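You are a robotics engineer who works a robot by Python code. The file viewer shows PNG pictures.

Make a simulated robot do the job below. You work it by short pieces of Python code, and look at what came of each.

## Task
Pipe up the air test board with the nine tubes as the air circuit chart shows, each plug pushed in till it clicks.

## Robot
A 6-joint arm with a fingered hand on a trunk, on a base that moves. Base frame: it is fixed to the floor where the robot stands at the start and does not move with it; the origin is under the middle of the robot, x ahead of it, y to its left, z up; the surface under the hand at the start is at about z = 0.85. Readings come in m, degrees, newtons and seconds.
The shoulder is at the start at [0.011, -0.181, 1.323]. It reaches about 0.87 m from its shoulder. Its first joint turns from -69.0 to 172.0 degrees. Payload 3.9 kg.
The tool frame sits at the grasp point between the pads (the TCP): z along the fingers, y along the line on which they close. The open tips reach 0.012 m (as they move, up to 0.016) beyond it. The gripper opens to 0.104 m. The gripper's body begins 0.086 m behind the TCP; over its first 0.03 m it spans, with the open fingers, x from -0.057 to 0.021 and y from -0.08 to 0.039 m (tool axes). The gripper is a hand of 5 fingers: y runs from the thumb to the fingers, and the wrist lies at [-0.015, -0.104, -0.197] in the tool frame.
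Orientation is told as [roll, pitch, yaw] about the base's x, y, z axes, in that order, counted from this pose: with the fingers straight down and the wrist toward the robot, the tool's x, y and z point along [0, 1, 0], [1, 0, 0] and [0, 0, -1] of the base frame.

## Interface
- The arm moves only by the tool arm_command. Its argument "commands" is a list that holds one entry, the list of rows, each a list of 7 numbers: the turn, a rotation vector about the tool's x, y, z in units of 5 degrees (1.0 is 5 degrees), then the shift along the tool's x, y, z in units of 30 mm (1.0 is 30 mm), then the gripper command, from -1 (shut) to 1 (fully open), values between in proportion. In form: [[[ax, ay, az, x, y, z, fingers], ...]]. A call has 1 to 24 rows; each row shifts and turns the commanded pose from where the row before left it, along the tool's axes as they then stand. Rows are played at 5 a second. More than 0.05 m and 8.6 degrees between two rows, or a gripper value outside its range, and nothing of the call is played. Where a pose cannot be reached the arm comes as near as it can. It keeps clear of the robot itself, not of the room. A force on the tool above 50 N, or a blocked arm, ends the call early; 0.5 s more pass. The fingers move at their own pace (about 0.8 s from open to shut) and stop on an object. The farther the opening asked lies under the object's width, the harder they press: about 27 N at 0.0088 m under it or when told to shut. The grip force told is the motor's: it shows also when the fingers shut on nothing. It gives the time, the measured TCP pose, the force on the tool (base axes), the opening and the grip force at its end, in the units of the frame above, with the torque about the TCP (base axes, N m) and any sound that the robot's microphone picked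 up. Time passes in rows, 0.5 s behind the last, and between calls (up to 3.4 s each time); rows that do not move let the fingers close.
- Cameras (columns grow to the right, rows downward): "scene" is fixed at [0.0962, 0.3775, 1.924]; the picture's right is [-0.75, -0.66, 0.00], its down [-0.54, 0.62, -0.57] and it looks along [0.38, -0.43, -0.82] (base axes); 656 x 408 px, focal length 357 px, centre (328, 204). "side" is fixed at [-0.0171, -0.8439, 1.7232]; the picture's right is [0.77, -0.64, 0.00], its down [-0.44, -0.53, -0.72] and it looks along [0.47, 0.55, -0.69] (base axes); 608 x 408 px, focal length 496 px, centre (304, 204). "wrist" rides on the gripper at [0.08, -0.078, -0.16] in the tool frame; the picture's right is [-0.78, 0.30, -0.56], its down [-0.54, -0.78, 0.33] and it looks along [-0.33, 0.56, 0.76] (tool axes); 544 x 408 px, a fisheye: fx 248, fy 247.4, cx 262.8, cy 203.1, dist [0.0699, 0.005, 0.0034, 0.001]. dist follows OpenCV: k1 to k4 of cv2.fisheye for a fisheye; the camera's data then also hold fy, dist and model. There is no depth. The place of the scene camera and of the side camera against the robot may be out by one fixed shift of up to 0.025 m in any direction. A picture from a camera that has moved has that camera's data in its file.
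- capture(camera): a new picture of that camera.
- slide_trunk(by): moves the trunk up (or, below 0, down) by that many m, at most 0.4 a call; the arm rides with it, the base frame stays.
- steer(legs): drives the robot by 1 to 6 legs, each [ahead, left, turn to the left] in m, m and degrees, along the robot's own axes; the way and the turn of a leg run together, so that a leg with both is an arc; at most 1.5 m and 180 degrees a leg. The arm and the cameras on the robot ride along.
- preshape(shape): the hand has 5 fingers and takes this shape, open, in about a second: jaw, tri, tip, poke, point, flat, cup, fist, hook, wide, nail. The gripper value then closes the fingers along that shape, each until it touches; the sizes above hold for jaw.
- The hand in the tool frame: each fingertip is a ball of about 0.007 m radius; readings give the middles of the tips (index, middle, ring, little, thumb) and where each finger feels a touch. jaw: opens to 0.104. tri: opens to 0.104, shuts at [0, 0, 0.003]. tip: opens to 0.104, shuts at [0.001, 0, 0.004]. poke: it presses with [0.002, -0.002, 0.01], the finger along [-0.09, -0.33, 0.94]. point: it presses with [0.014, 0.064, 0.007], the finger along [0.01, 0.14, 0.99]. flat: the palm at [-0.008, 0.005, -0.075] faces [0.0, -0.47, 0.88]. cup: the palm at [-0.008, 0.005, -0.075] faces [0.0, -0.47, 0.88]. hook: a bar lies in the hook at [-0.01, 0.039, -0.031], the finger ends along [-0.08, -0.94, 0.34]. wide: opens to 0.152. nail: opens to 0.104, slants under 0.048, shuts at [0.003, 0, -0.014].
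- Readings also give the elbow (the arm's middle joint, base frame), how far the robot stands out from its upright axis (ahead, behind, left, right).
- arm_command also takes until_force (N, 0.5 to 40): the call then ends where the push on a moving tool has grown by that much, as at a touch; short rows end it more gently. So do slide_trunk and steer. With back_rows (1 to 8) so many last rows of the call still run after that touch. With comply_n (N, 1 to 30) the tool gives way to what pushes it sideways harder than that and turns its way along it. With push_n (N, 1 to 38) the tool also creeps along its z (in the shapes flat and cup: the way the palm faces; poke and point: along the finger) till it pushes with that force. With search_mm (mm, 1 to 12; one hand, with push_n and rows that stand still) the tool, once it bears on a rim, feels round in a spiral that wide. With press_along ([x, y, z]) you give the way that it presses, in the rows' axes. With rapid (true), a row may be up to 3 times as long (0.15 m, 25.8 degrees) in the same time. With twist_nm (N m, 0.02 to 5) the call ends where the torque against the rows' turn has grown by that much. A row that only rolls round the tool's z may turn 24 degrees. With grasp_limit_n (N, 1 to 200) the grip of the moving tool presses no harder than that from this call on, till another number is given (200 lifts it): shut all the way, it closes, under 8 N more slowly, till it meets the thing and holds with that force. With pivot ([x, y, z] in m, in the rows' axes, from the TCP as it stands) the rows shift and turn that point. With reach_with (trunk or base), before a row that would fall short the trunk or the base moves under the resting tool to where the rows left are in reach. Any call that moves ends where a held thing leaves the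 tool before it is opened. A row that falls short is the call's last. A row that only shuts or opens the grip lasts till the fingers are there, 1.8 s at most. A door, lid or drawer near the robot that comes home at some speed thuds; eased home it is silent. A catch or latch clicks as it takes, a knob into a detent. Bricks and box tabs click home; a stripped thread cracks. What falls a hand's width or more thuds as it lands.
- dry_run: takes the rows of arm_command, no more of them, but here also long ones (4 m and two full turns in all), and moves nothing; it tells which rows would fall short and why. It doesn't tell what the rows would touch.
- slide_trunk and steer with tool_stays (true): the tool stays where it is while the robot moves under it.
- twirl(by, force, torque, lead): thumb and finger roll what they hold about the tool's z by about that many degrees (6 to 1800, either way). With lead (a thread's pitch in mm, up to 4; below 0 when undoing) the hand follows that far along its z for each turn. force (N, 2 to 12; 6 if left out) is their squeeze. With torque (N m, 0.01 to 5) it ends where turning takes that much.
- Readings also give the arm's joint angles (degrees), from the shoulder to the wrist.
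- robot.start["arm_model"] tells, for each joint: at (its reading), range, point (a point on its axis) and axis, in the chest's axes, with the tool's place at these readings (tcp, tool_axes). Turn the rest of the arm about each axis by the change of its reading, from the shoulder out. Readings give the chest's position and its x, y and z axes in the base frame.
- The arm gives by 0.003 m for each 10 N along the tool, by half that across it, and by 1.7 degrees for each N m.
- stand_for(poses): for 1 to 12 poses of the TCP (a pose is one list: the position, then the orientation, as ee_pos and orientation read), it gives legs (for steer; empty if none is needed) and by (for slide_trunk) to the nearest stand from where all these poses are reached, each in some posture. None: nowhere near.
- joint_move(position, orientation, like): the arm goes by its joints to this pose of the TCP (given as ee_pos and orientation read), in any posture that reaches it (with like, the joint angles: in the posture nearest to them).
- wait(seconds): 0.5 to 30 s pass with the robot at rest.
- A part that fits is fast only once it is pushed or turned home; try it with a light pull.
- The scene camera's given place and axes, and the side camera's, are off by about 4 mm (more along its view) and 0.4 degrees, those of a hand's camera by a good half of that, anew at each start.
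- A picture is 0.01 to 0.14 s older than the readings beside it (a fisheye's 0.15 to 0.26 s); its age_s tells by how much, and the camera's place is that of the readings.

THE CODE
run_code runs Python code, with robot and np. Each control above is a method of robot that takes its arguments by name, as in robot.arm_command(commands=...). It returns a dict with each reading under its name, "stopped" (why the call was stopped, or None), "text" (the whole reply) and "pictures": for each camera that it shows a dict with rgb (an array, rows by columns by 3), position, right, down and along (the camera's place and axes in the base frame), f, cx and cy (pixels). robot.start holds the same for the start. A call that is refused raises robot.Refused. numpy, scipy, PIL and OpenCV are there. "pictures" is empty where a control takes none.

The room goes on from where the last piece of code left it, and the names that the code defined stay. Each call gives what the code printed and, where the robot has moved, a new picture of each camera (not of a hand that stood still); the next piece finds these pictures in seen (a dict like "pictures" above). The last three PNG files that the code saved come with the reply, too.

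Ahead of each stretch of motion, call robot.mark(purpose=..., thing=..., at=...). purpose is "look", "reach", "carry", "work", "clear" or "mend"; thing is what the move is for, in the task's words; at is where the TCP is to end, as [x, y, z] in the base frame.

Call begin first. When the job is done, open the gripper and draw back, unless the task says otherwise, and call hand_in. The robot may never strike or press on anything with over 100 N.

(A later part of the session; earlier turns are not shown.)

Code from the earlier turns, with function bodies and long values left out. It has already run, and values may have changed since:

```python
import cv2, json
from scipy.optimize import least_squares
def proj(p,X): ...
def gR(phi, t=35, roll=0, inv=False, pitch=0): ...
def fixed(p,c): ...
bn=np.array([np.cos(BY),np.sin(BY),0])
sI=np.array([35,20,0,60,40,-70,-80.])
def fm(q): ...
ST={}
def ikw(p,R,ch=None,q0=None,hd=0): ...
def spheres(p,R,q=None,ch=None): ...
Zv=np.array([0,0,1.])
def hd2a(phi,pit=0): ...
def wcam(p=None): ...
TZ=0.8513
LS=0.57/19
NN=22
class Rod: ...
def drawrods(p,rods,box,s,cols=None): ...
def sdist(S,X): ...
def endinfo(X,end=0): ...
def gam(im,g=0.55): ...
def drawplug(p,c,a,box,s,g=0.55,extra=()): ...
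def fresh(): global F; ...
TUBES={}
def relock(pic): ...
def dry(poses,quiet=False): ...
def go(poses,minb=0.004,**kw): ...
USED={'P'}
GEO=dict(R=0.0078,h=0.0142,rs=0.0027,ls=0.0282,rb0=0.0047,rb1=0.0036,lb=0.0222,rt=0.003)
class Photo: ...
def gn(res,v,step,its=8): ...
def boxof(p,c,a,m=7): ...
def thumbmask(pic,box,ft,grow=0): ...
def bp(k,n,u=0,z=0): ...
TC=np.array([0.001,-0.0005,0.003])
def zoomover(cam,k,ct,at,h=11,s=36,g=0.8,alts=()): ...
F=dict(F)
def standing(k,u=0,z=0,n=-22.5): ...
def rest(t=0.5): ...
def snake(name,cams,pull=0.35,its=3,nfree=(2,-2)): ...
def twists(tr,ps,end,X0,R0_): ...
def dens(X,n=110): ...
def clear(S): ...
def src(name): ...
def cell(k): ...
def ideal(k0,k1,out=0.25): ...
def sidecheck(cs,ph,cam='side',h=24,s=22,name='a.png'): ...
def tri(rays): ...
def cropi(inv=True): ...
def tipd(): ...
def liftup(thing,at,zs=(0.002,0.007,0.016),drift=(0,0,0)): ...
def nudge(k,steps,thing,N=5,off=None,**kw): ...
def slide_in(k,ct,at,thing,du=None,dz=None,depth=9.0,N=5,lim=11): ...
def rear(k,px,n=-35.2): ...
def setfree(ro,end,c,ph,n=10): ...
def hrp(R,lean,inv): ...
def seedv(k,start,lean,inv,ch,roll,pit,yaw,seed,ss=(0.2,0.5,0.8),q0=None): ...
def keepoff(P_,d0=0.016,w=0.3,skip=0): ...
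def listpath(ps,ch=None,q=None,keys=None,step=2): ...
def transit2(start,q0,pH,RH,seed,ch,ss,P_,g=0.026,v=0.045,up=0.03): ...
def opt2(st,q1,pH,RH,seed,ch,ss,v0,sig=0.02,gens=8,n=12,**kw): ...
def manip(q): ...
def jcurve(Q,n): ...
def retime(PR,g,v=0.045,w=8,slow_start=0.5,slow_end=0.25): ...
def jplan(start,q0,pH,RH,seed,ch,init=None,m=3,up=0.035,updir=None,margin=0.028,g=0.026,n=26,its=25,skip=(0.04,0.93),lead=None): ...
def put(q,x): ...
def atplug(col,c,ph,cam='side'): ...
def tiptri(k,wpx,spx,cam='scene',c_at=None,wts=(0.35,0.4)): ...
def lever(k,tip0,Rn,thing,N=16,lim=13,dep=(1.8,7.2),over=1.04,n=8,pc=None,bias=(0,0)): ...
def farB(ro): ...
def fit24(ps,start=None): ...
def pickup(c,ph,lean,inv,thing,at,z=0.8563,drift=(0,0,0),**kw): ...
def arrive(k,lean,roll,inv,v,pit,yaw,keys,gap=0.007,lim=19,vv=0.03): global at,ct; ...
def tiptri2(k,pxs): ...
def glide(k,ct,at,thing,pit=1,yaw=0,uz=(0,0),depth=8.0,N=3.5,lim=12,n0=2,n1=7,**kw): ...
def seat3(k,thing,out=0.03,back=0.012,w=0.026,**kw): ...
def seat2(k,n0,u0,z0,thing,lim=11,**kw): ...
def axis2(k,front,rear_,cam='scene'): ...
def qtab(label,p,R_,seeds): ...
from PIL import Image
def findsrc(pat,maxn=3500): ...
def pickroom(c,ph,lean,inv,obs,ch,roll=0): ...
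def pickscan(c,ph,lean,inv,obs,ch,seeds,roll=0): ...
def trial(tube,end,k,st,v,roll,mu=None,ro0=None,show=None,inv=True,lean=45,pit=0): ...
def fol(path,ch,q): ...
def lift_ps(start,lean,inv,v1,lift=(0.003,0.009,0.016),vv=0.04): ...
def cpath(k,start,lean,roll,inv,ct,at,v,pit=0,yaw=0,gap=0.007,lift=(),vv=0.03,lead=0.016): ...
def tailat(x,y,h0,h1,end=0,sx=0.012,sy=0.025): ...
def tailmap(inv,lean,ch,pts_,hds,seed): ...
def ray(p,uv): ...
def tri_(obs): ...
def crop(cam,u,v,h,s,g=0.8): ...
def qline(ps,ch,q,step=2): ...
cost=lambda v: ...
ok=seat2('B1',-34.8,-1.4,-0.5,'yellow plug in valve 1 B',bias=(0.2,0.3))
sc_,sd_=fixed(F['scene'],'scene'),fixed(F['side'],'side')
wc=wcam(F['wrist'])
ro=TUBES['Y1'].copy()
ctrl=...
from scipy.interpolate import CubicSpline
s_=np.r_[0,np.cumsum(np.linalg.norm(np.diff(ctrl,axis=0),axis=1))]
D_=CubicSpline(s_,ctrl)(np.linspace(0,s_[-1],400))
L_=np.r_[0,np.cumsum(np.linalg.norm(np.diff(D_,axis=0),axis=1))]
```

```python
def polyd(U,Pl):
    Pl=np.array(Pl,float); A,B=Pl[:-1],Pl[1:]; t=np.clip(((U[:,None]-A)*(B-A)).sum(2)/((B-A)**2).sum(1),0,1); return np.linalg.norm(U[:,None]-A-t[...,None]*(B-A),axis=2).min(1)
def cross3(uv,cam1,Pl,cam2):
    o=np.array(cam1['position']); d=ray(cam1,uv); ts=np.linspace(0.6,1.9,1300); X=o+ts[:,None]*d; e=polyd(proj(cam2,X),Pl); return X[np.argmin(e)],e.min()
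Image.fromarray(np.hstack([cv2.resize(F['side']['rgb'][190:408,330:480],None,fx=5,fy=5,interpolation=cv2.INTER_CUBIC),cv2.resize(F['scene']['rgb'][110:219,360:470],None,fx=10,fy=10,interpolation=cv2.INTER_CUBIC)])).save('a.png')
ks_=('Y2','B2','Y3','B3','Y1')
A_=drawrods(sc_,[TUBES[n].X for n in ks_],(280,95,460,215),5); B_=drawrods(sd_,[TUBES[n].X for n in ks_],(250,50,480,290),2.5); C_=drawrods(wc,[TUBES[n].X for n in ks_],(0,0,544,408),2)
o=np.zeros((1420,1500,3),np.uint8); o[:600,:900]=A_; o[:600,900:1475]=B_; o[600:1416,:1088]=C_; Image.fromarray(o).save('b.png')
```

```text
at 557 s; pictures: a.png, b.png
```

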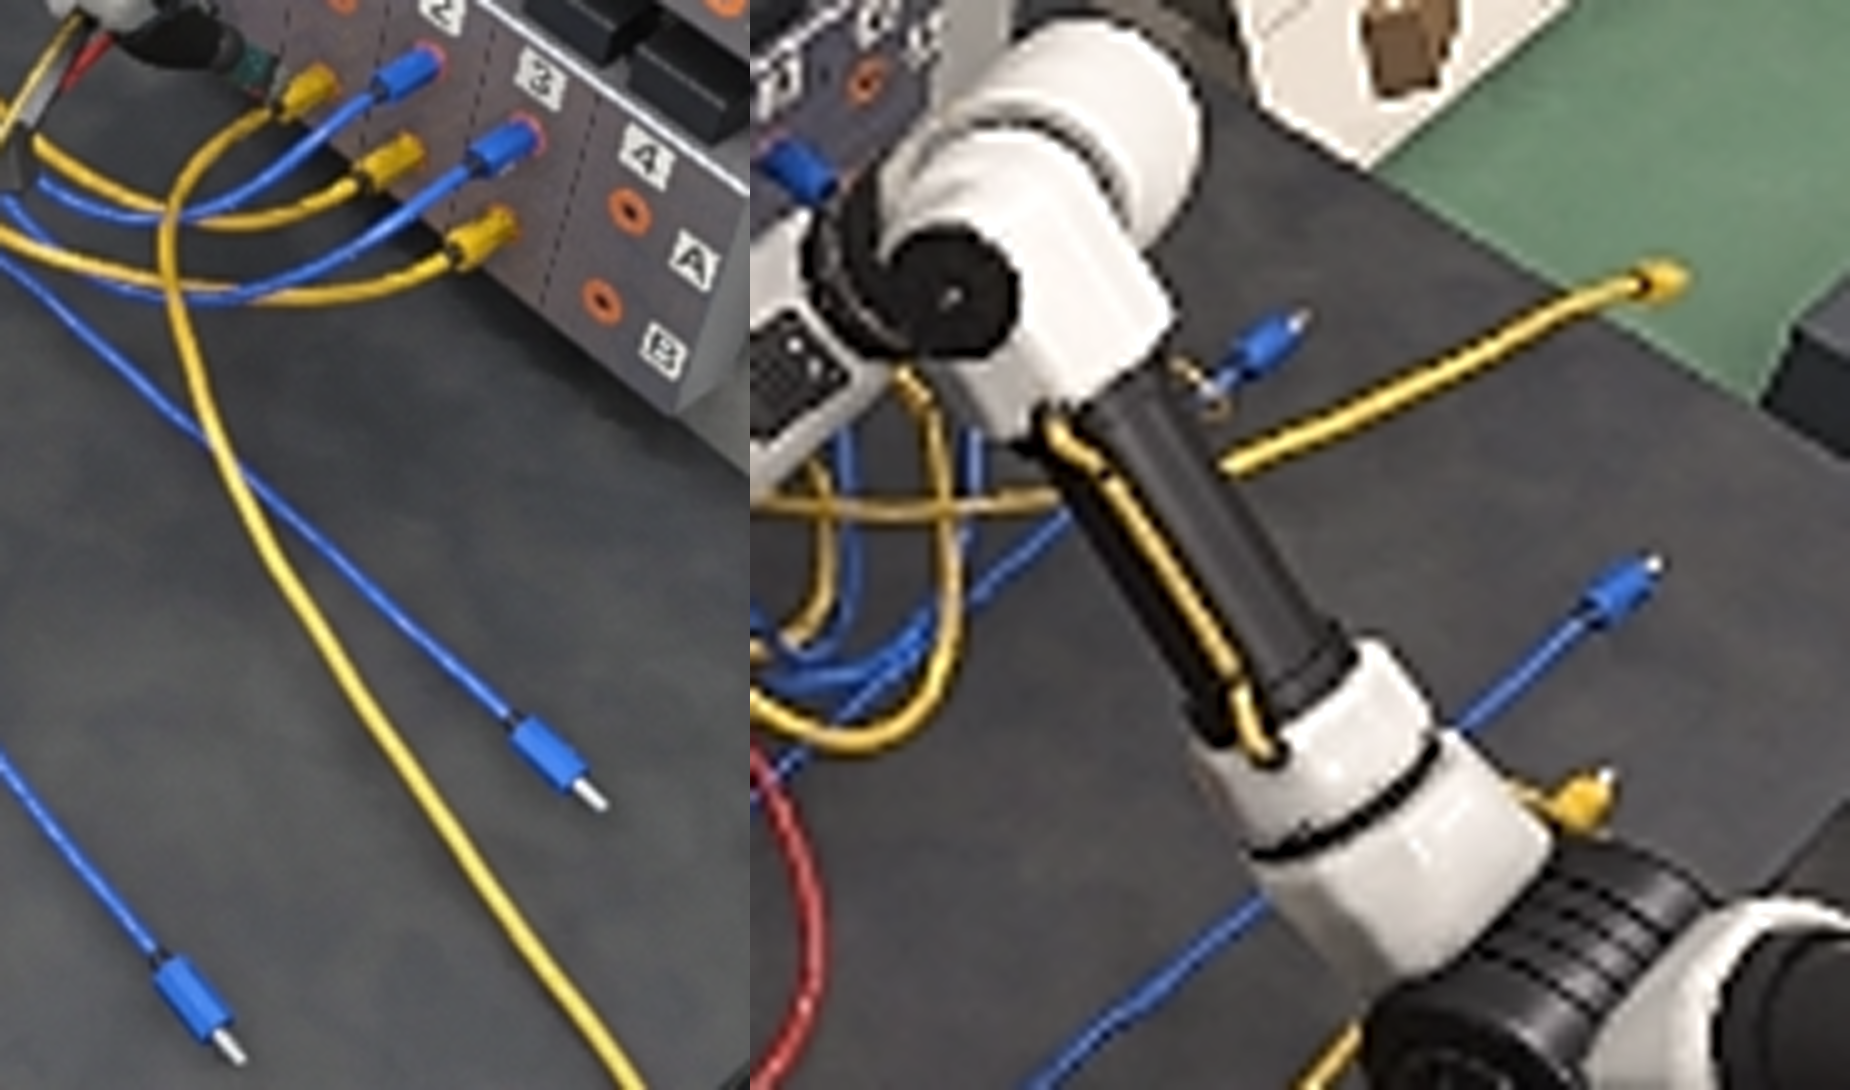

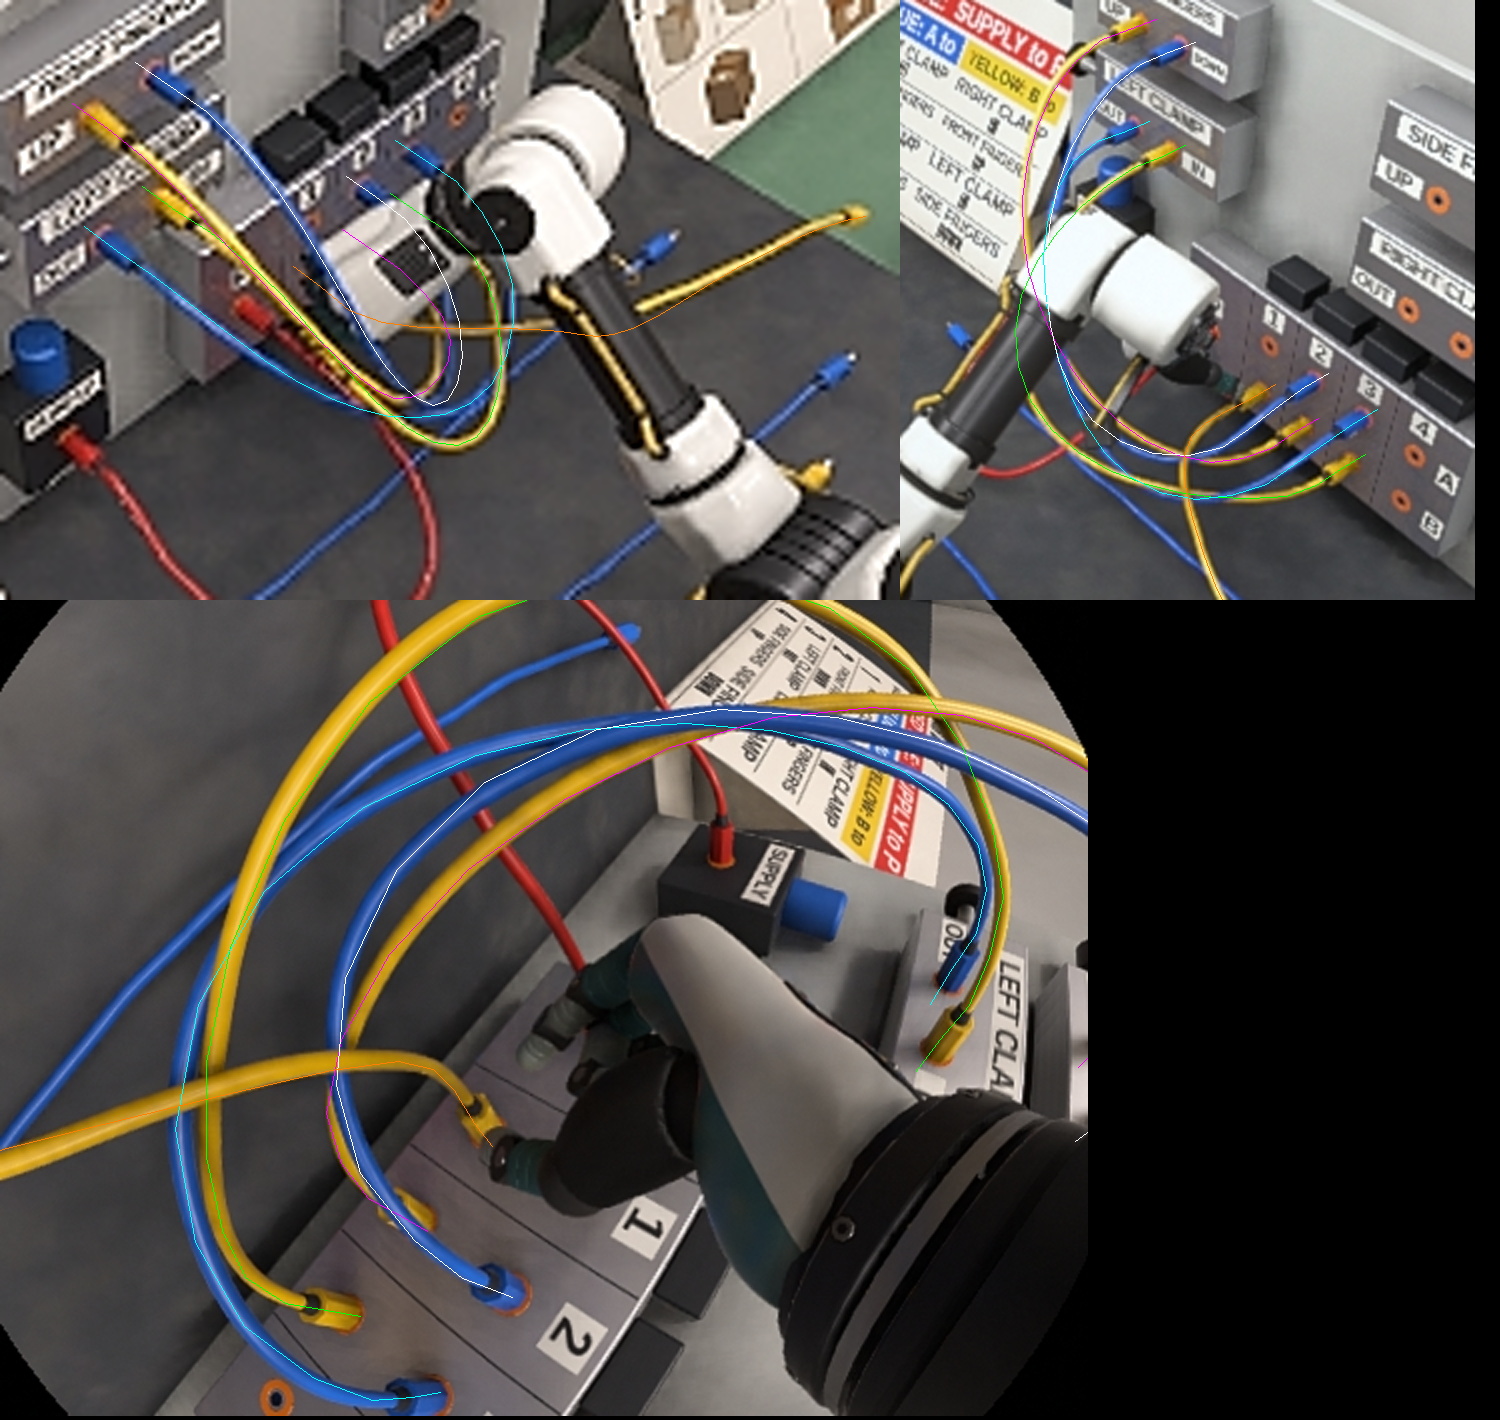

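```python
def edge_y(x): return -0.7365-(x-0.45)*0.064
o=np.array(sc_['position'])
for uv in ((440+(130-528)/22,143+(180-528)/22),(440+(985-528)/22,143+(700-528)/22)):
    d=ray(sc_,uv); print('edge',(o+d*(TZ-o[2])/d[2]).round(4))
def fit_trace(X0,tr_,tailpx,fixn=2,tab=True):
    X0=X0.copy(); nf=NN-fixn
    def res(x):
        X=X0.copy(); X[:nf]=x.reshape(-1,3)*0.001; o=[]
        for cam,Pl in tr_:
            Pl=np.array(Pl,float); U=proj(cam,dens(X,85)); o.append(polyd(Pl,U)/0.6)
        for cam,px in tailpx: o.append((proj(cam,X[1])[0]-px)/0.3)
        on=X[:,1]>edge_y(X[:,0])
        return np.r_[np.concatenate(o),(np.linalg.norm(np.diff(X,axis=0),axis=1)-LS)*1000/0.3,np.diff(X,3,axis=0).ravel()*1000/1.2,np.diff(X[:3],2,axis=0).ravel()*1000/0.6,np.where(on,np.maximum(0,TZ+0.003-X[:,2]),0)*1000/0.3]
    s=least_squares(res,X0[:nf].ravel()*1000,max_nfev=60); X0[:nf]=s.x.reshape(-1,3)*0.001; print('cost %.1f'%s.cost); return X0
Ps=[((x-750)/10+360,y/10+110) for x,y in ((760,505),(850,515),(950,510),(1050,497),(1230,468),(1350,420),(1480,355),(1570,305),(1640,284))]
Pd=[(x/5+330,y/5+190) for x,y in ((215,150),(175,200),(165,260),(180,340),(210,430),(265,550),(350,685),(430,810),(520,940),(600,1040),(630,1088))]
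X0=TUBES['Y1'].X.copy(); X0[:12,2]=np.maximum(X0[:12,2],np.interp(X0[:12,1],[-0.82,-0.735,-0.5],[0.82,0.856,0.91]))
TUBES['Y1'].X=fit_trace(X0,[(sc_,Ps),(sd_,Pd)],[(sc_,np.array([451.4,138.1]))]); print(TUBES['Y1'].X.round(3).tolist())
a_=TUBES['Y1'].X[0]-TUBES['Y1'].X[1]; print(endinfo(TUBES['Y1'].X,0),np.degrees(np.arcsin(a_[2]/LS)))
```

```text
edge [ 0.5559 -0.7491  0.8513]
edge [ 0.3622 -0.7364  0.8513]
cost 16.2
[[0.427, -0.821, 0.824], [0.433, -0.793, 0.835], [0.44, -0.766, 0.845], [0.445, -0.738, 0.855], [0.449, -0.709, 0.864], [0.452, -0.681, 0.872], [0.455, -0.652, 0.88], [0.458, -0.623, 0.888], [0.462, -0.595, 0.897], [0.467, -0.567, 0.906], [0.472, -0.538, 0.914], [0.479, -0.51, 0.923], [0.488, -0.483, 0.931], [0.5, -0.456, 0.937], [0.514, -0.43, 0.941], [0.532, -0.406, 0.942], [0.553, -0.385, 0.941], [0.579, -0.37, 0.938], [0.608, -0.362, 0.935], [0.637, -0.359, 0.932], [0.667, -0.359, 0.93], [0.697, -0.361, 0.93]]
[   0.4332   -0.7931    0.8349 -103.3176] -20.263133817006075
at 557 s; pictures: none, as the robot has not moved
```

```python
cT=TUBES['Y1'].X[1].copy(); hT,pT=-103.3,-23
def pka(c,hd,pit,lean,inv,roll=0):
    R=gR(hd,lean,roll,inv,pitch=pit); return np.array(c)-R@TC,R
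base={n:TUBES[n].X for n in ('R','Y2','B2','Y3','B3')}
for ro_ in (30,0,-30,-60):
    p,R_=pka(cT,hT,pT,45,True,ro_); q,e=ikw(p,R_,None,sI); S=spheres(p,R_,q); print('inv',ro_,fm(q),round(e,3),round(manip(q),2),np.round(clear(S),3),'cam',(p+R_@[0.08,-0.078,-0.16]).round(3),'own',int(sdist(S,TUBES['Y1'].X[3:])*1000))
roY=TUBES['Y1'].copy(); roY.r[0]=0.003; roY.mem=[]
for r0,rf in ((0,-75),(0,-50),(-30,-75)):
    st2=pka(cT,hT,pT,45,True,r0); q2=ikw(*st2,None,sI)[0]
    v2=[0.44,-0.775,0.90,-95,r0-10,-5, 0.48,-0.68,1.03,-55,(r0+rf)/2-10,20, 0.58,-0.55,1.10,-12,rf,15]
    o2_=cc6('Y1',0,'RI',st2,45,True,ST['ch'],v2,rf,pit=0,q0=q2,gap=0.009,ro0=roY,verbose=True,lift=())
    if not np.isscalar(o2_): print('twist',twists(o2_[2],o2_[0],0,roY.X,st2[1])[::4].round())
```

```text
inv 30 [-8, 52, 73, -24, -26, 72] 0.0 0.17 [ 0.261 -0.   ] cam [ 0.374 -0.622  0.913] own 39
inv 0 [8, 54, 74, 30, -50, 2] 0.0 0.24 [0.236 0.024] cam [ 0.389 -0.645  0.956] own 41
inv -30 [47, 41, 36, 21, -72, -41] 0.0 0.11 [0.16  0.022] cam [ 0.425 -0.666  0.985] own 40
inv -60 [70, 32, 2, -2, -78, -65] 0.089 0.05 [ 0.109 -0.002] cam [ 0.473 -0.68   0.991] own 39
cost 12.81 len 0.46 pen 0.00 hook 0.36 (up 0.000 hard 0.36) hand 0.00
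 pivot [22, 25, 25, 25, 25, 25, 24, 24, 23, 22, 21, 19, 18, 18, 17, 16, 15, 13, 13, 13, 13] 
 other [8, 6, 5, 3, 1, 0, -3, -5, -7, -8, -10, -11, -12, -13, -14, -14, -15, -17, -19, -20, -20] far end [ 0.667 -0.359  0.93  -3.669]
 twist [-16, -22, -26, -29, -32, -33, -34, -34, -34, -32, -30, -28, -24, -20, -16, -10, -3, 4, 10, 13, 13]
 hand-tube [231, 220, 207, 194, 182, 172, 164, 157, 153, 150, 150, 150, 134, 120, 108, 101, 98, 100, 101, 99, 97] 
 plug-tube [360, 350, 337, 325, 312, 300, 287, 275, 263, 250, 236, 221, 206, 189, 172, 158, 147, 139, 134, 132, 131] 
 tip [277, 273, 268, 262, 257, 251, 245, 237, 226, 206, 186, 165, 146, 127, 105, 84, 66, 49, 34, 18, 6] 
 own tube [60, 61, 61, 60, 60, 59, 58, 56, 55, 54, 53, 52, 51, 51, 50, 50, 49, 48, 47, 47, 47] [('Y2', 14, [0.01, -0.01, 0.09]), ('B2', 14, [0.0, -0.0, 0.08]), ('Y3', 16, [0.0, -0.03, 0.09])]
rows 21 err 0.0000 margin 18 maxdq 9 board 0.029 table 0.026 plugs 0.095 j2 7 j4 76 end [52, 7, 84, -18, -96, -139] {}
twist [-16. -32. -34. -24.  -3.  13.]
cost 16.07 len 0.46 pen 0.07 hook 0.33 (up 0.000 hard 0.36) hand 0.00
 pivot [22, 25, 25, 25, 25, 25, 25, 24, 23, 23, 22, 21, 21, 21, 20, 20, 19, 20, 20, 20] 
 other [8, 6, 5, 4, 2, 0, -1, -3, -4, -6, -6, -7, -7, -7, -8, -8, -9, -12, -13, -13] far end [ 0.667 -0.359  0.93  -3.669]
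 twist [-16, -22, -25, -27, -29, -29, -28, -26, -23, -19, -14, -9, -2, 4, 12, 20, 28, 35, 38, 38]
 hand-tube [231, 221, 209, 198, 190, 183, 180, 179, 180, 171, 158, 146, 135, 127, 120, 113, 112, 112, 112, 111] 
 plug-tube [360, 349, 337, 323, 310, 296, 282, 269, 254, 239, 223, 206, 189, 172, 158, 147, 139, 134, 132, 131] 
 tip [277, 273, 268, 262, 256, 249, 242, 232, 214, 191, 168, 147, 128, 106, 84, 67, 49, 33, 18, 6] 
 own tube [60, 61, 61, 60, 60, 59, 58, 57, 56, 55, 55, 54, 54, 54, 54, 53, 53, 53, 53, 53] [('Y2', 14, [0.01, -0.01, 0.09]), ('B2', 14, [0.0, -0.0, 0.08]), ('Y3', 16, [0.0, -0.03, 0.09])]
rows 20 err 0.0000 margin 9 maxdq 9 board 0.029 table 0.026 plugs 0.108 j2 17 j4 76 end [57, 17, 85, 12, -106, -123] {}
twist [-16. -29. -23.  -2.  28.]
cost 9.69 len 0.46 pen 0.00 hook 0.32 (up 0.000 hard 0.36) hand 0.00
 pivot [24, 25, 24, 24, 23, 22, 20, 19, 18, 17, 16, 16, 15, 15, 14, 14, 13, 13, 13] 
 other [-6, -7, -8, -10, -11, -12, -13, -14, -15, -16, -16, -16, -16, -16, -16, -17, -19, -20, -20] far end [ 0.667 -0.359  0.93  -3.669]
 twist [-18, -22, -25, -27, -28, -27, -25, -22, -18, -13, -7, 0, 7, 15, 23, 32, 40, 43, 43]
 hand-tube [207, 185, 163, 143, 127, 115, 107, 105, 107, 114, 122, 116, 105, 98, 97, 99, 101, 99, 97] 
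 plug-tube [360, 348, 335, 321, 306, 292, 277, 263, 247, 230, 213, 195, 177, 162, 150, 140, 134, 132, 131] 
 tip [277, 272, 267, 261, 255, 248, 239, 226, 202, 178, 155, 134, 113, 89, 70, 51, 35, 18, 6] 
 own tube [58, 58, 57, 56, 55, 54, 53, 52, 51, 50, 49, 49, 49, 49, 48, 48, 47, 47, 47] [('Y2', 14, [0.01, -0.01, 0.09]), ('B2', 14, [0.0, -0.0, 0.08]), ('Y3', 16, [0.0, -0.03, 0.09])]
rows 19 err 0.0000 margin 18 maxdq 8 board 0.029 table 0.020 plugs 0.095 j2 7 j4 42 end [52, 7, 84, -18, -96, -139] {}
twist [-18. -28. -18.   7.  40.]
at 557 s; pictures: a.png
```

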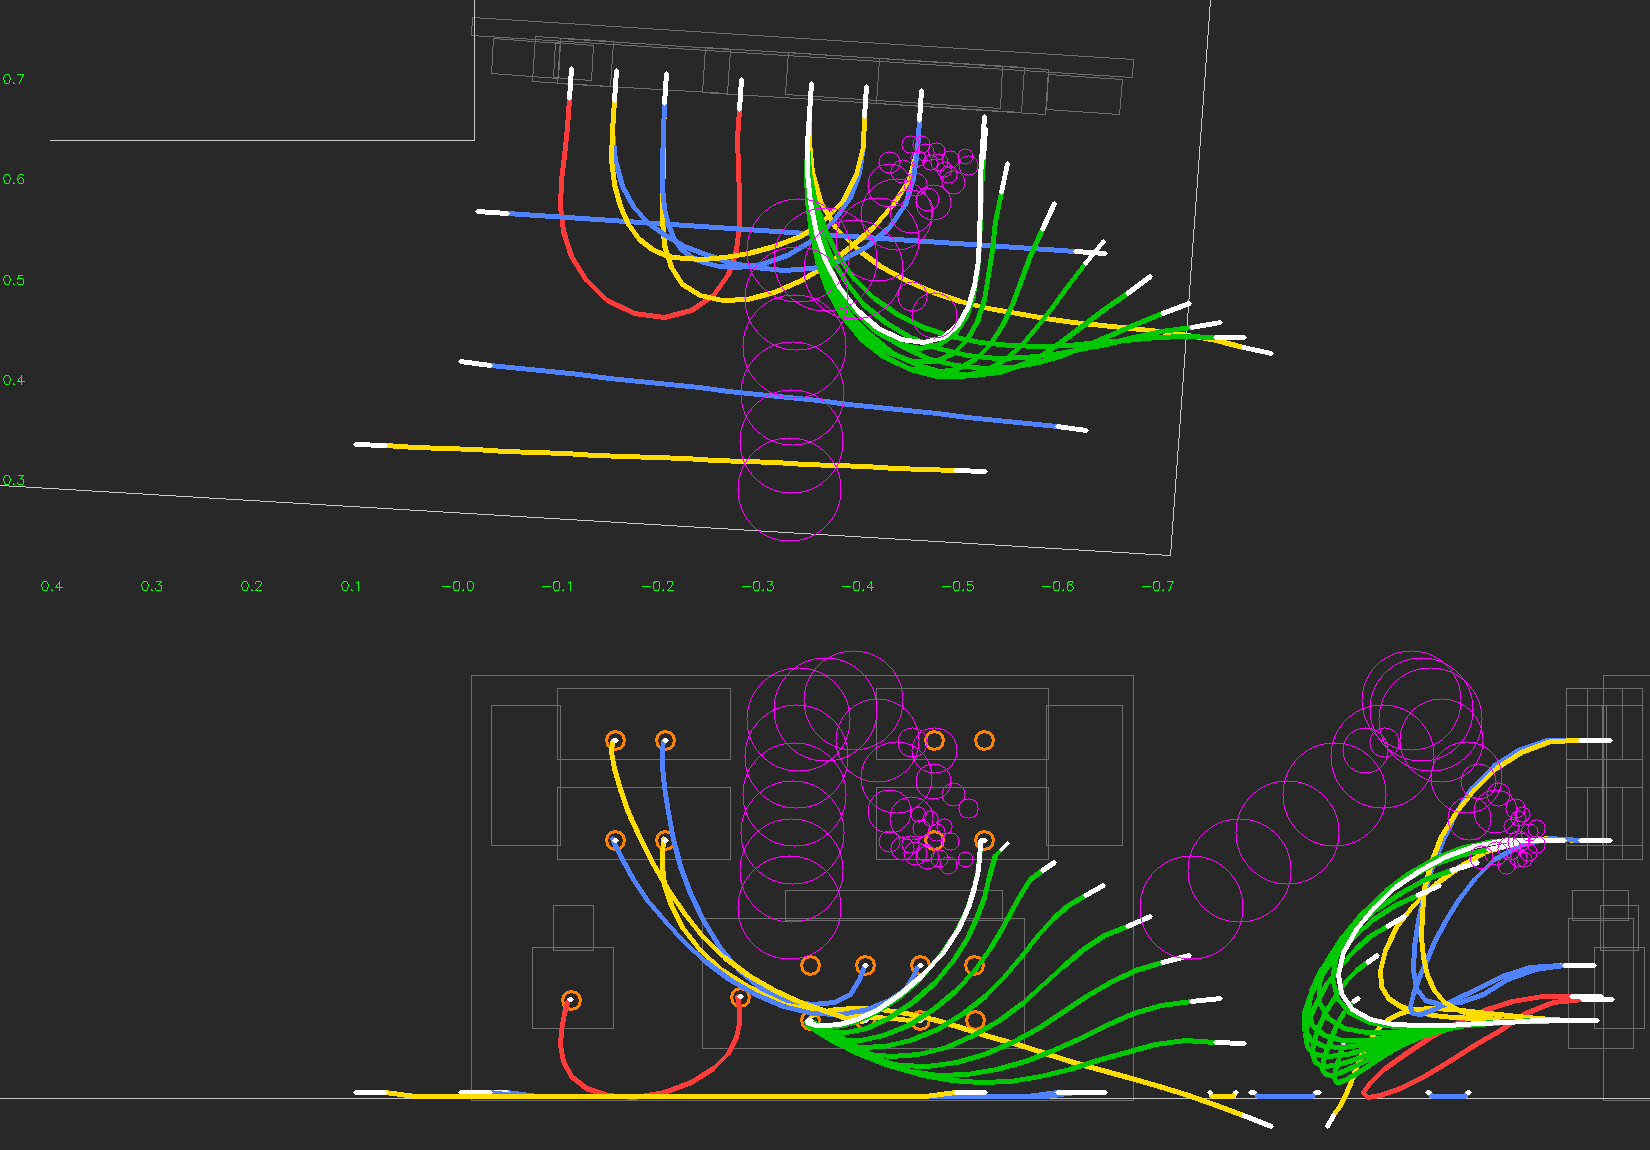

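```python
LN=49; pG,RG=pka(cT,hT,pT,LN,True,-5); upT=np.cross(np.cross(hd2a(hT,pT),Zv),hd2a(hT,pT)); upT/=np.linalg.norm(upT); print(upT)
pH=pG+upT*0.03; RH=RG
psT=fit24(jplan((ST['p'],ST['R']),ST['q'],pH,RH,ikw(pH,RH,None,np.array([8,54,0,74,30,-50,2.]))[0],ST['ch'],init=[0.61,-0.39,1.05, 0.55,-0.56,1.06, 0.46,-0.74,0.98],updir=upT,skip=(0.04,0.9))); print(dry(psT),len(psT))
```

```text
[-0.0899 -0.3803  0.9205]
cost 5.04 len 0.55 min manip 0.217
rows 15 err 0.0000 margin 20 maxdq 9 board 0.046 table 0.048 plugs 0.041 j2 7 j4 74 end [12, 55, 74, 30, -57, -5] {}
0 [ 0.619 -0.367  0.977] [38, 7, 98, 25, -94, -92] {'Y1': 37, 'B3': 27}
2 [ 0.587 -0.435  1.002] [35, 17, 105, 28, -95, -75] {'B3': 28}
4 [ 0.561 -0.507  1.002] [32, 28, 106, 30, -92, -60] {'B2': 37}
6 [ 0.536 -0.581  0.982] [27, 37, 103, 30, -86, -47] {}
8 [ 0.506 -0.655  0.951] [22, 45, 96, 30, -80, -35] {}
10 [ 0.473 -0.727  0.922] [18, 51, 88, 31, -71, -22] {}
12 [ 0.443 -0.789  0.897] [14, 56, 79, 33, -62, -10] {}
14 [ 0.431 -0.804  0.866] [12, 55, 74, 30, -57, -5] {'Y1': 33}
every row is in reach
True 15
at 557 s; pictures: scene, wrist, side
```

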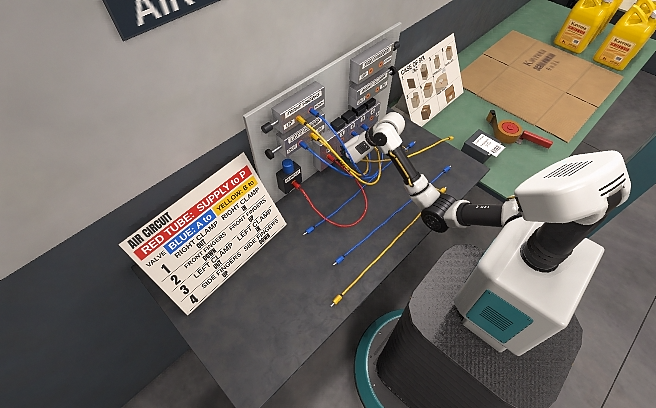

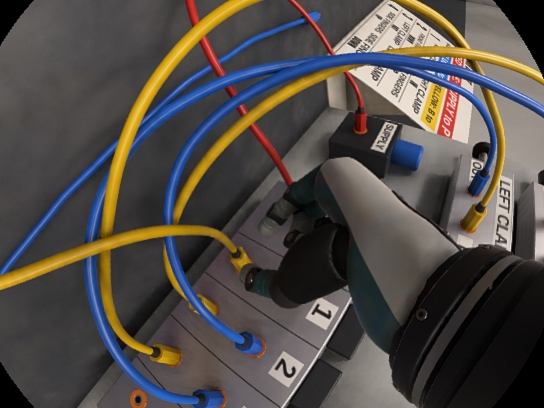

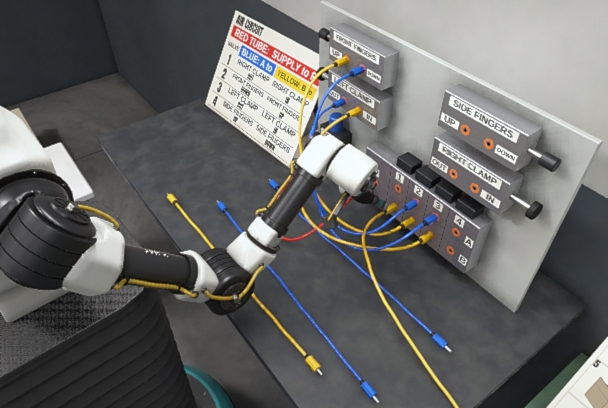

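```python
pH=pG+upT*0.035
psT=fit24(jplan((ST['p'],ST['R']),ST['q'],pH,RH,ikw(pH,RH,None,np.array([8,54,0,74,30,-50,2.]))[0],ST['ch'],init=[0.61,-0.38,1.05, 0.55,-0.56,1.06, 0.46,-0.74,0.98],updir=upT,skip=(0.04,0.9),margin=0.04))
robot.mark(purpose='reach',thing='yellow tube other plug',at=[float(x) for x in pG])
r=go(psT)
if r and not r['stopped']:
    rest(); fresh(); relock(F['wrist']); wc=wcam(F['wrist']); sc_,sd_=fixed(F['scene'],'scene'),fixed(F['side'],'side')
    u,v=proj(wc,cT)[0]; box=(int(u)-40,int(v)-40,int(u)+40,int(v)+40); print(box)
    Image.fromarray(np.hstack([cv2.resize(gam(F['wrist']['rgb'][box[1]:box[3],box[0]:box[2]],0.8),None,fx=10,fy=10,interpolation=cv2.INTER_CUBIC),drawplug(wc,cT,hd2a(hT,pT),box,10,0.8)])).save('a.png')
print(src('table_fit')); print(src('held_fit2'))
```

```text
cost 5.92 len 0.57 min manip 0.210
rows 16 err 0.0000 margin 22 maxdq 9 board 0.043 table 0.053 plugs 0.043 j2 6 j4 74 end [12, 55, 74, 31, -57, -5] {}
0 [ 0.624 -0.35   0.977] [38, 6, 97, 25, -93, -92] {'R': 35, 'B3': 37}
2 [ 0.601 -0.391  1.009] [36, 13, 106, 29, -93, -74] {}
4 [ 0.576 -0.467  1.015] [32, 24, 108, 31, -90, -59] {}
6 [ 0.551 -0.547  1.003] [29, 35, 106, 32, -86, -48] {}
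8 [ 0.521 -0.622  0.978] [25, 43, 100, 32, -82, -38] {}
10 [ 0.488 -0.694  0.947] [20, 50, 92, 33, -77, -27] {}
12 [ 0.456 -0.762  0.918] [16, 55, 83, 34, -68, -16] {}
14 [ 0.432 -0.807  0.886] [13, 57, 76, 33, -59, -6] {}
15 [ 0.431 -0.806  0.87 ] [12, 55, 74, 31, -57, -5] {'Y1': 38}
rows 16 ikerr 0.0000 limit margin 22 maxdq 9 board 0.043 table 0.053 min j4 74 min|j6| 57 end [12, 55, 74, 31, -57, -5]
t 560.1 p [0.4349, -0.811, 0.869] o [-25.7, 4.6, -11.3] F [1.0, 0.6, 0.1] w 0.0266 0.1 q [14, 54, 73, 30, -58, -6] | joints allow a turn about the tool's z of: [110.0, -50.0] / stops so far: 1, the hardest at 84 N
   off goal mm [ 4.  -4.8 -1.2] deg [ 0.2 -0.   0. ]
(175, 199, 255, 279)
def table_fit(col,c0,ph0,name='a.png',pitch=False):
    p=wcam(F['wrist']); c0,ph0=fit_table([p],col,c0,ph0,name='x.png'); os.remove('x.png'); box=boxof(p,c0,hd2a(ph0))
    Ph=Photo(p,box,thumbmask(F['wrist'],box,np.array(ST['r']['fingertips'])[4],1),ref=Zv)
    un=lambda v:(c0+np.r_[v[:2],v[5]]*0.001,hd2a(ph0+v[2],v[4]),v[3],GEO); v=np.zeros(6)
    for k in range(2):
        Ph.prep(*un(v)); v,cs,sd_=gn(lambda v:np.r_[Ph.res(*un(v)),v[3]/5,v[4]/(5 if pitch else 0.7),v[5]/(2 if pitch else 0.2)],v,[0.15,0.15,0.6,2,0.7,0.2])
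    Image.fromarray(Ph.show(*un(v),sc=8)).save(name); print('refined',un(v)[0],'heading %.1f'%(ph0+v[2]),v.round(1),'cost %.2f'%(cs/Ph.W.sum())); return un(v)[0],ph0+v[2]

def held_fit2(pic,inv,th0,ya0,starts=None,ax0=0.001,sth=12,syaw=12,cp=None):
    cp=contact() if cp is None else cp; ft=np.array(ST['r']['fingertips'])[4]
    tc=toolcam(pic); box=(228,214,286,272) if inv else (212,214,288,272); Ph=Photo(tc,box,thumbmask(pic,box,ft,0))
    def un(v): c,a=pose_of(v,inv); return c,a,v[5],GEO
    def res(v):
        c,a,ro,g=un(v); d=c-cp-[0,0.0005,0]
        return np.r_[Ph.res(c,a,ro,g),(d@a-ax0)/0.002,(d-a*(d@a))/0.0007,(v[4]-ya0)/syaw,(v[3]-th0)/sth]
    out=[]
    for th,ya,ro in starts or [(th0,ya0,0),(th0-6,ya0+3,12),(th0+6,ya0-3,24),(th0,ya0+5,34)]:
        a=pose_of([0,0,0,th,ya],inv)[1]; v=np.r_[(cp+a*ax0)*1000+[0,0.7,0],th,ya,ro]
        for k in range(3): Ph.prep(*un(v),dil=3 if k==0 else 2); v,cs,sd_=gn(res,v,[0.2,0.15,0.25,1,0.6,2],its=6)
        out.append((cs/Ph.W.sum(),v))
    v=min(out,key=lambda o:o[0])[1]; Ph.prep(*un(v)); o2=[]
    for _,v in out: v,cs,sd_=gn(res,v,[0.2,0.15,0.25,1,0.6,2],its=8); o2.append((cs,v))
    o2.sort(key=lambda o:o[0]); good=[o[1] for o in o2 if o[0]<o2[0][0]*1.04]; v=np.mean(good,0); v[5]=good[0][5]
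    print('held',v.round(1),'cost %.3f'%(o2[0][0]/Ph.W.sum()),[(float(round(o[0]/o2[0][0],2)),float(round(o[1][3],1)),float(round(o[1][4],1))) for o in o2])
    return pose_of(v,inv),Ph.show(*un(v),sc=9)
at 561 s; pictures: scene, wrist, side, a.png
```

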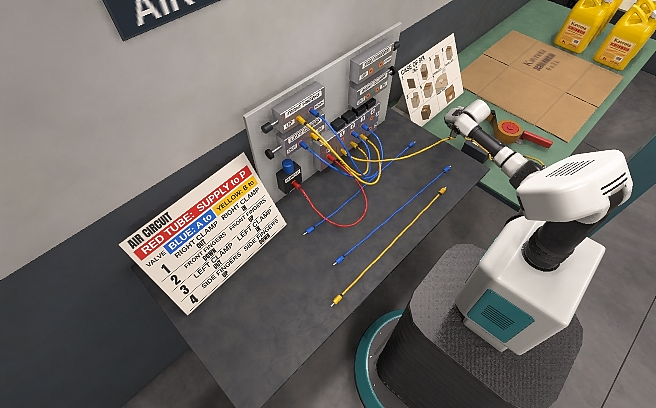

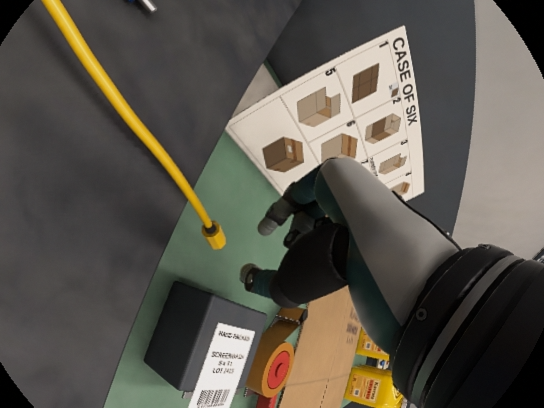

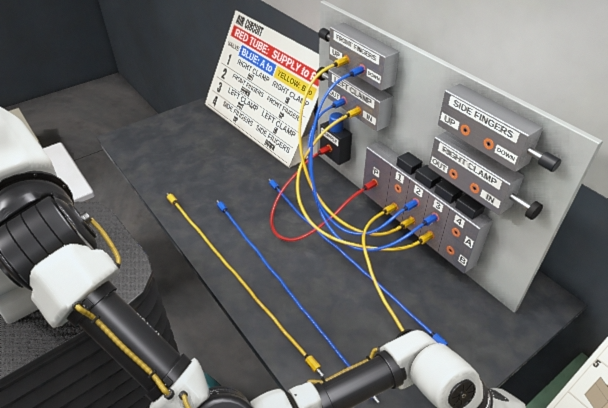

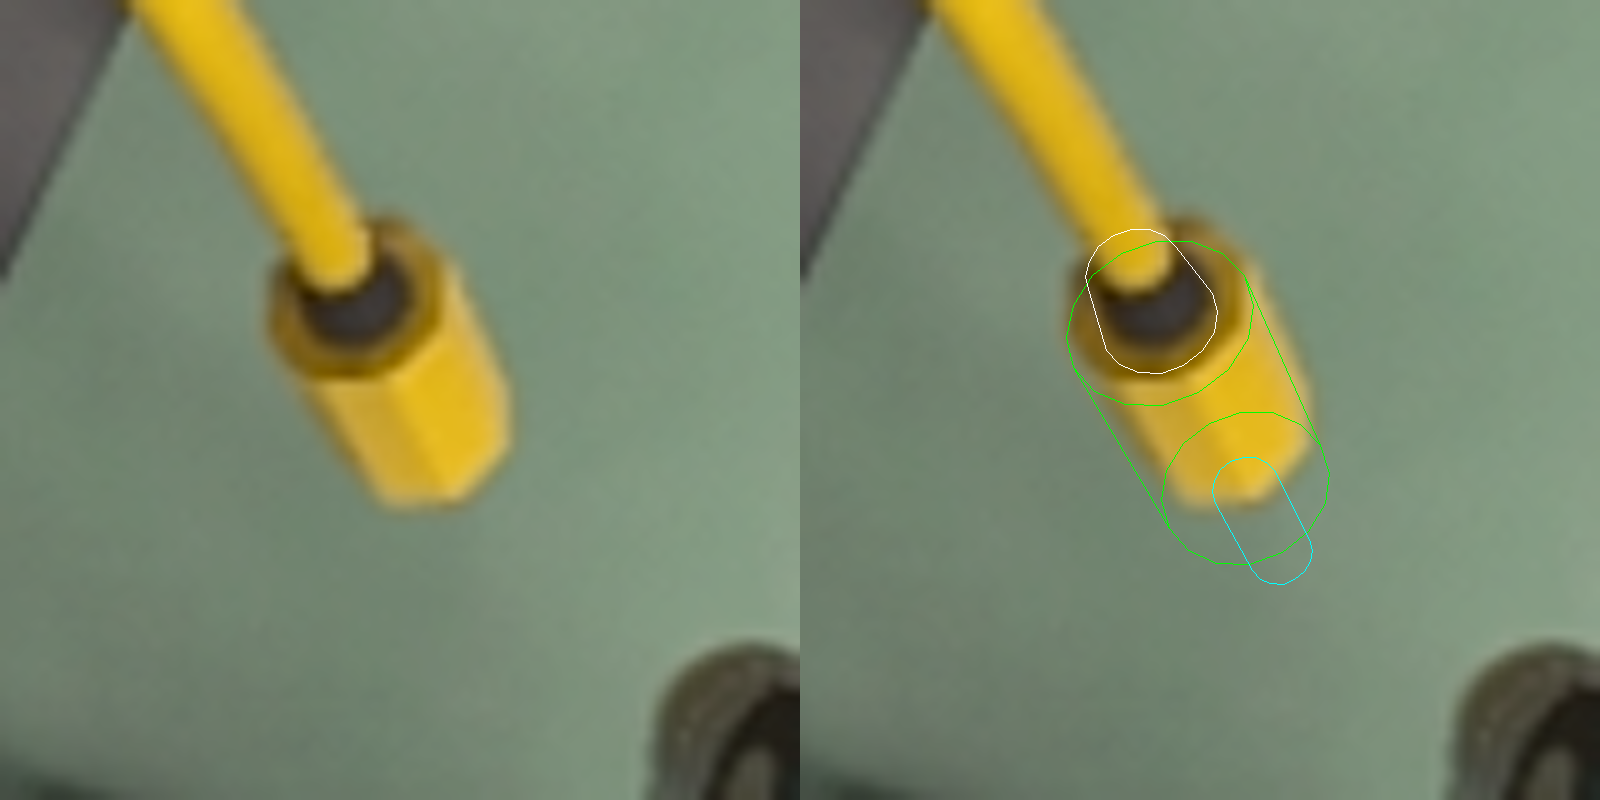

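```python
def air_fit(c0,hd0,pit0,name='a.png'):
    p=wcam(F['wrist']); box=boxof(p,c0,hd2a(hd0,pit0)); box=(box[0]-4,box[1]-4,box[2]+4,box[3]+4)
    Ph=Photo(p,box,thumbmask(F['wrist'],box,np.array(ST['r']['fingertips'])[4],1),ref=Zv); un=lambda v:(c0+v[:3]*0.001,hd2a(hd0+v[3],pit0+v[4]),v[5],GEO); out=[]
    for r0 in (0,11,22,34):
        v=np.r_[np.zeros(5),r0]
        for k in range(4): Ph.prep(*un(v),dil=4 if k==0 else 2); v,cs,_=gn(lambda v:np.r_[Ph.res(*un(v)),v[:3]/30,v[3:5]/20],v,[0.15,0.15,0.15,0.6,0.6,2],its=8)
        out.append((cs/Ph.W.sum(),v)); print('%.3f'%out[-1][0],un(v)[0].round(4),(v[3:]+[hd0,pit0,0]).round(1))
    v=min(out,key=lambda o:o[0])[1]; Ph.prep(*un(v)); Image.fromarray(Ph.show(*un(v),sc=10)).save(name); return un(v)[0],hd0+v[3],pit0+v[4],v[5]
c0_=cT+np.array([0.003,0.001,-0.0005])
cA,hA,pA_,rA=air_fit(c0_,hT+3,-27)
dW=(cA-wc['position'])/np.linalg.norm(cA-wc['position']); dS=ray(sc_,(451.4,138.1)); print('rays',dW.round(3),dS.round(3),np.degrees(np.arccos(dW@dS)))
print(tri_([(np.array(wc['position']),dW),(np.array(sc_['position']),dS)]),'scene px of fit',proj(sc_,cA), np.linalg.norm(cA-wc['position']))
Image.fromarray(np.hstack([crop('scene',452,130,24,16),crop('side',440,378,30,13)[:768,:768]])).save('b.png')
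```

```text
0.155 [ 0.4371 -0.7942  0.8304] [-97.2 -29.  -23.6]
0.149 [ 0.4375 -0.7954  0.8292] [-97.4 -28.5  23.6]
0.167 [ 0.4364 -0.7916  0.8331] [-97.1 -29.2  22.4]
0.163 [ 0.4366 -0.7922  0.8325] [-96.9 -28.8  23.4]
rays [ 0.198 -0.658 -0.727] [ 0.201 -0.719 -0.666] 4.944444624501753
(array([ 0.4307, -0.779 ,  0.8475]), [0.002, 0.002]) scene px of fit [[450.3534 138.1766]] 0.2095429012363926
at 561 s; pictures: a.png, b.png
```

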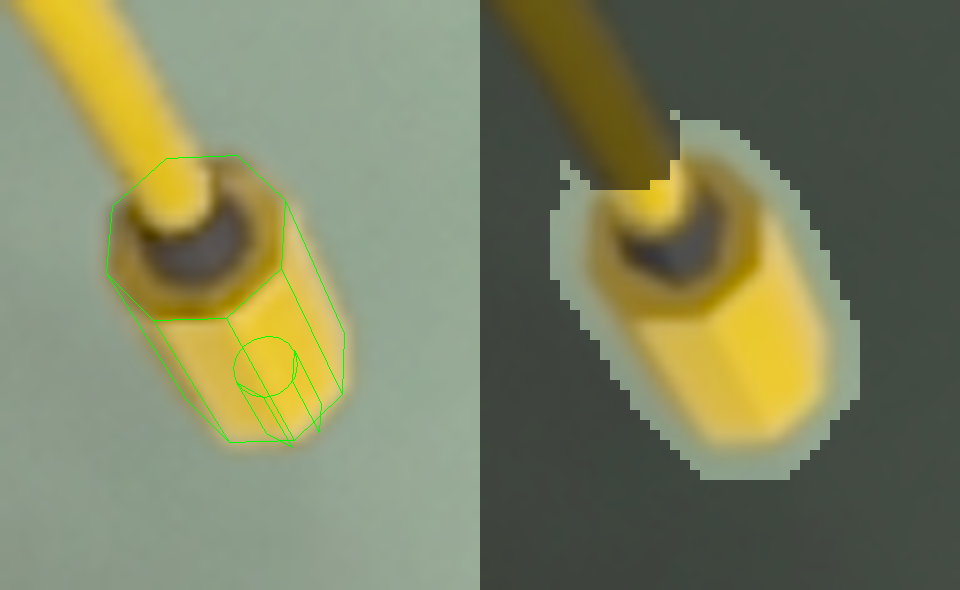

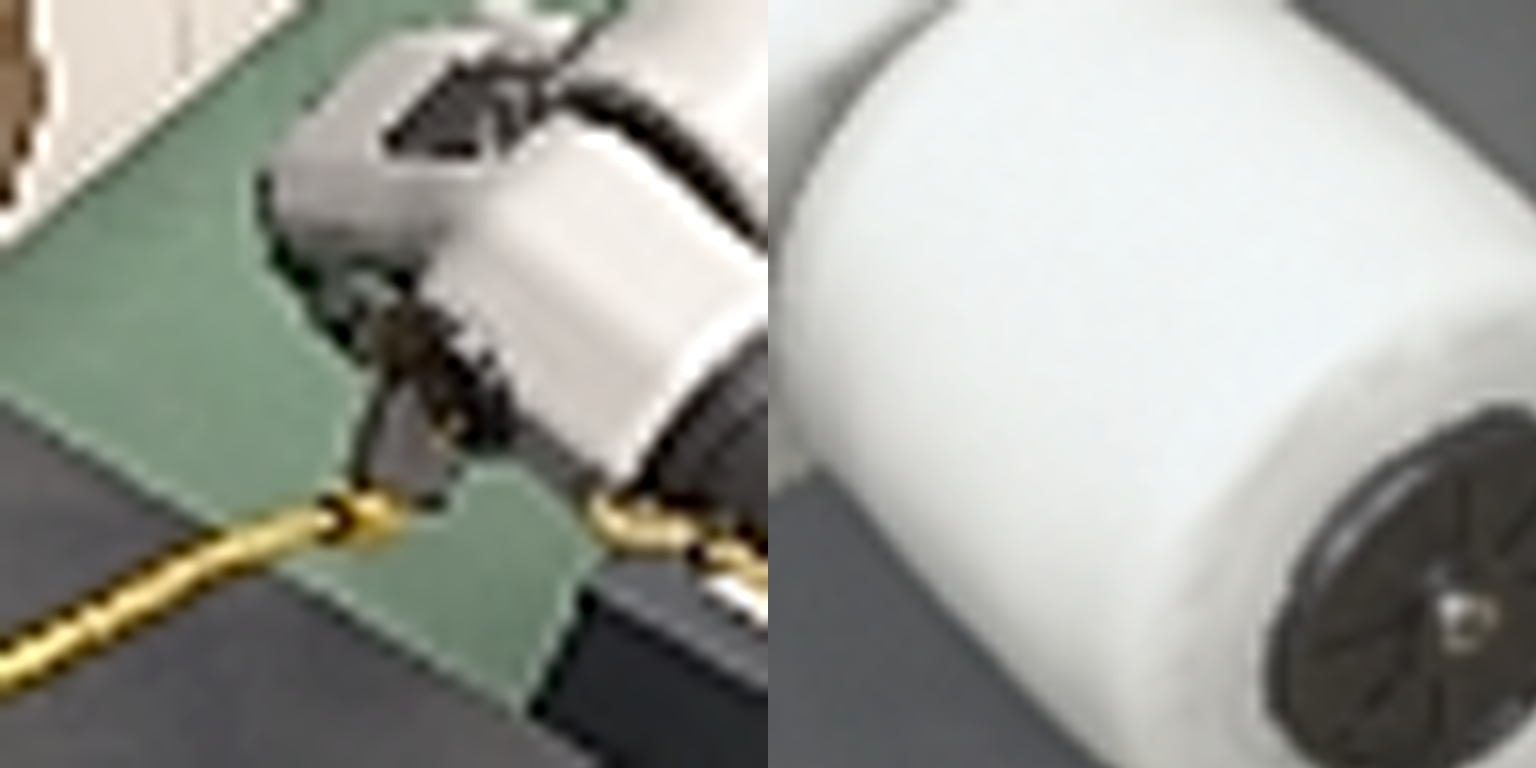

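```python
box=(165,170,245,260); s=10
im=cv2.resize(gam(F['wrist']['rgb'][box[1]:box[3],box[0]:box[2]],0.7),None,fx=s,fy=s,interpolation=cv2.INTER_CUBIC); im2=im.copy()
ex=np.linspace(0.36,0.56,30); E_=np.c_[ex,np.interp(ex,[0.3622,0.5559],[-0.7364,-0.7491]),np.full(30,TZ)]
cv2.polylines(im2,[np.round((proj(wc,E_)-box[:2])*s).astype(np.int32)],False,(255,0,255),1)
aA=hd2a(hA,pA_)
for dd,col in ((0,(0,255,0)),(0.006,(0,255,255))):
    c_=cA+dW*dd; T_=[c_-aA*0.0215]
    for k in range(12): T_.append(T_[-1]-hd2a(hA,pA_+min(10,k*1.5))*0.005)
    T_=np.array(T_); print(dd,'z at edge',np.interp(-0.742,T_[:,1],T_[:,2]).round(4)); cv2.polylines(im2,[np.round((proj(wc,T_)-box[:2])*s).astype(np.int32)],False,col,1)
Image.fromarray(np.hstack([im,im2])).save('a.png')
for uv in ((187.5,196),(186,203)):
    d=ray(wc,uv); o=np.array(wc['position']); print((o+d*(-0.742-o[1])/d[1]).round(4))
for ro_ in (-22,22):
    p,R_=pka(cA,hA,pA_,LN,True,ro_); q,e=ikw(p,R_); print(ro_,fm(q),round(e,4),round(manip(q),2),np.round(clear(spheres(p,R_,q)),3))
```

```text
0 z at edge 0.8547
0.006 z at edge 0.8517
[ 0.4454 -0.742   0.8511]
[ 0.4403 -0.742   0.8526]
-22 [35, 46, 50, 34, -69, -40] 0.0 0.17 [0.194 0.023]
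22 [-5, 54, 75, 7, -25, 39] 0.0 0.18 [0.253 0.011]
at 561 s; pictures: a.png
```

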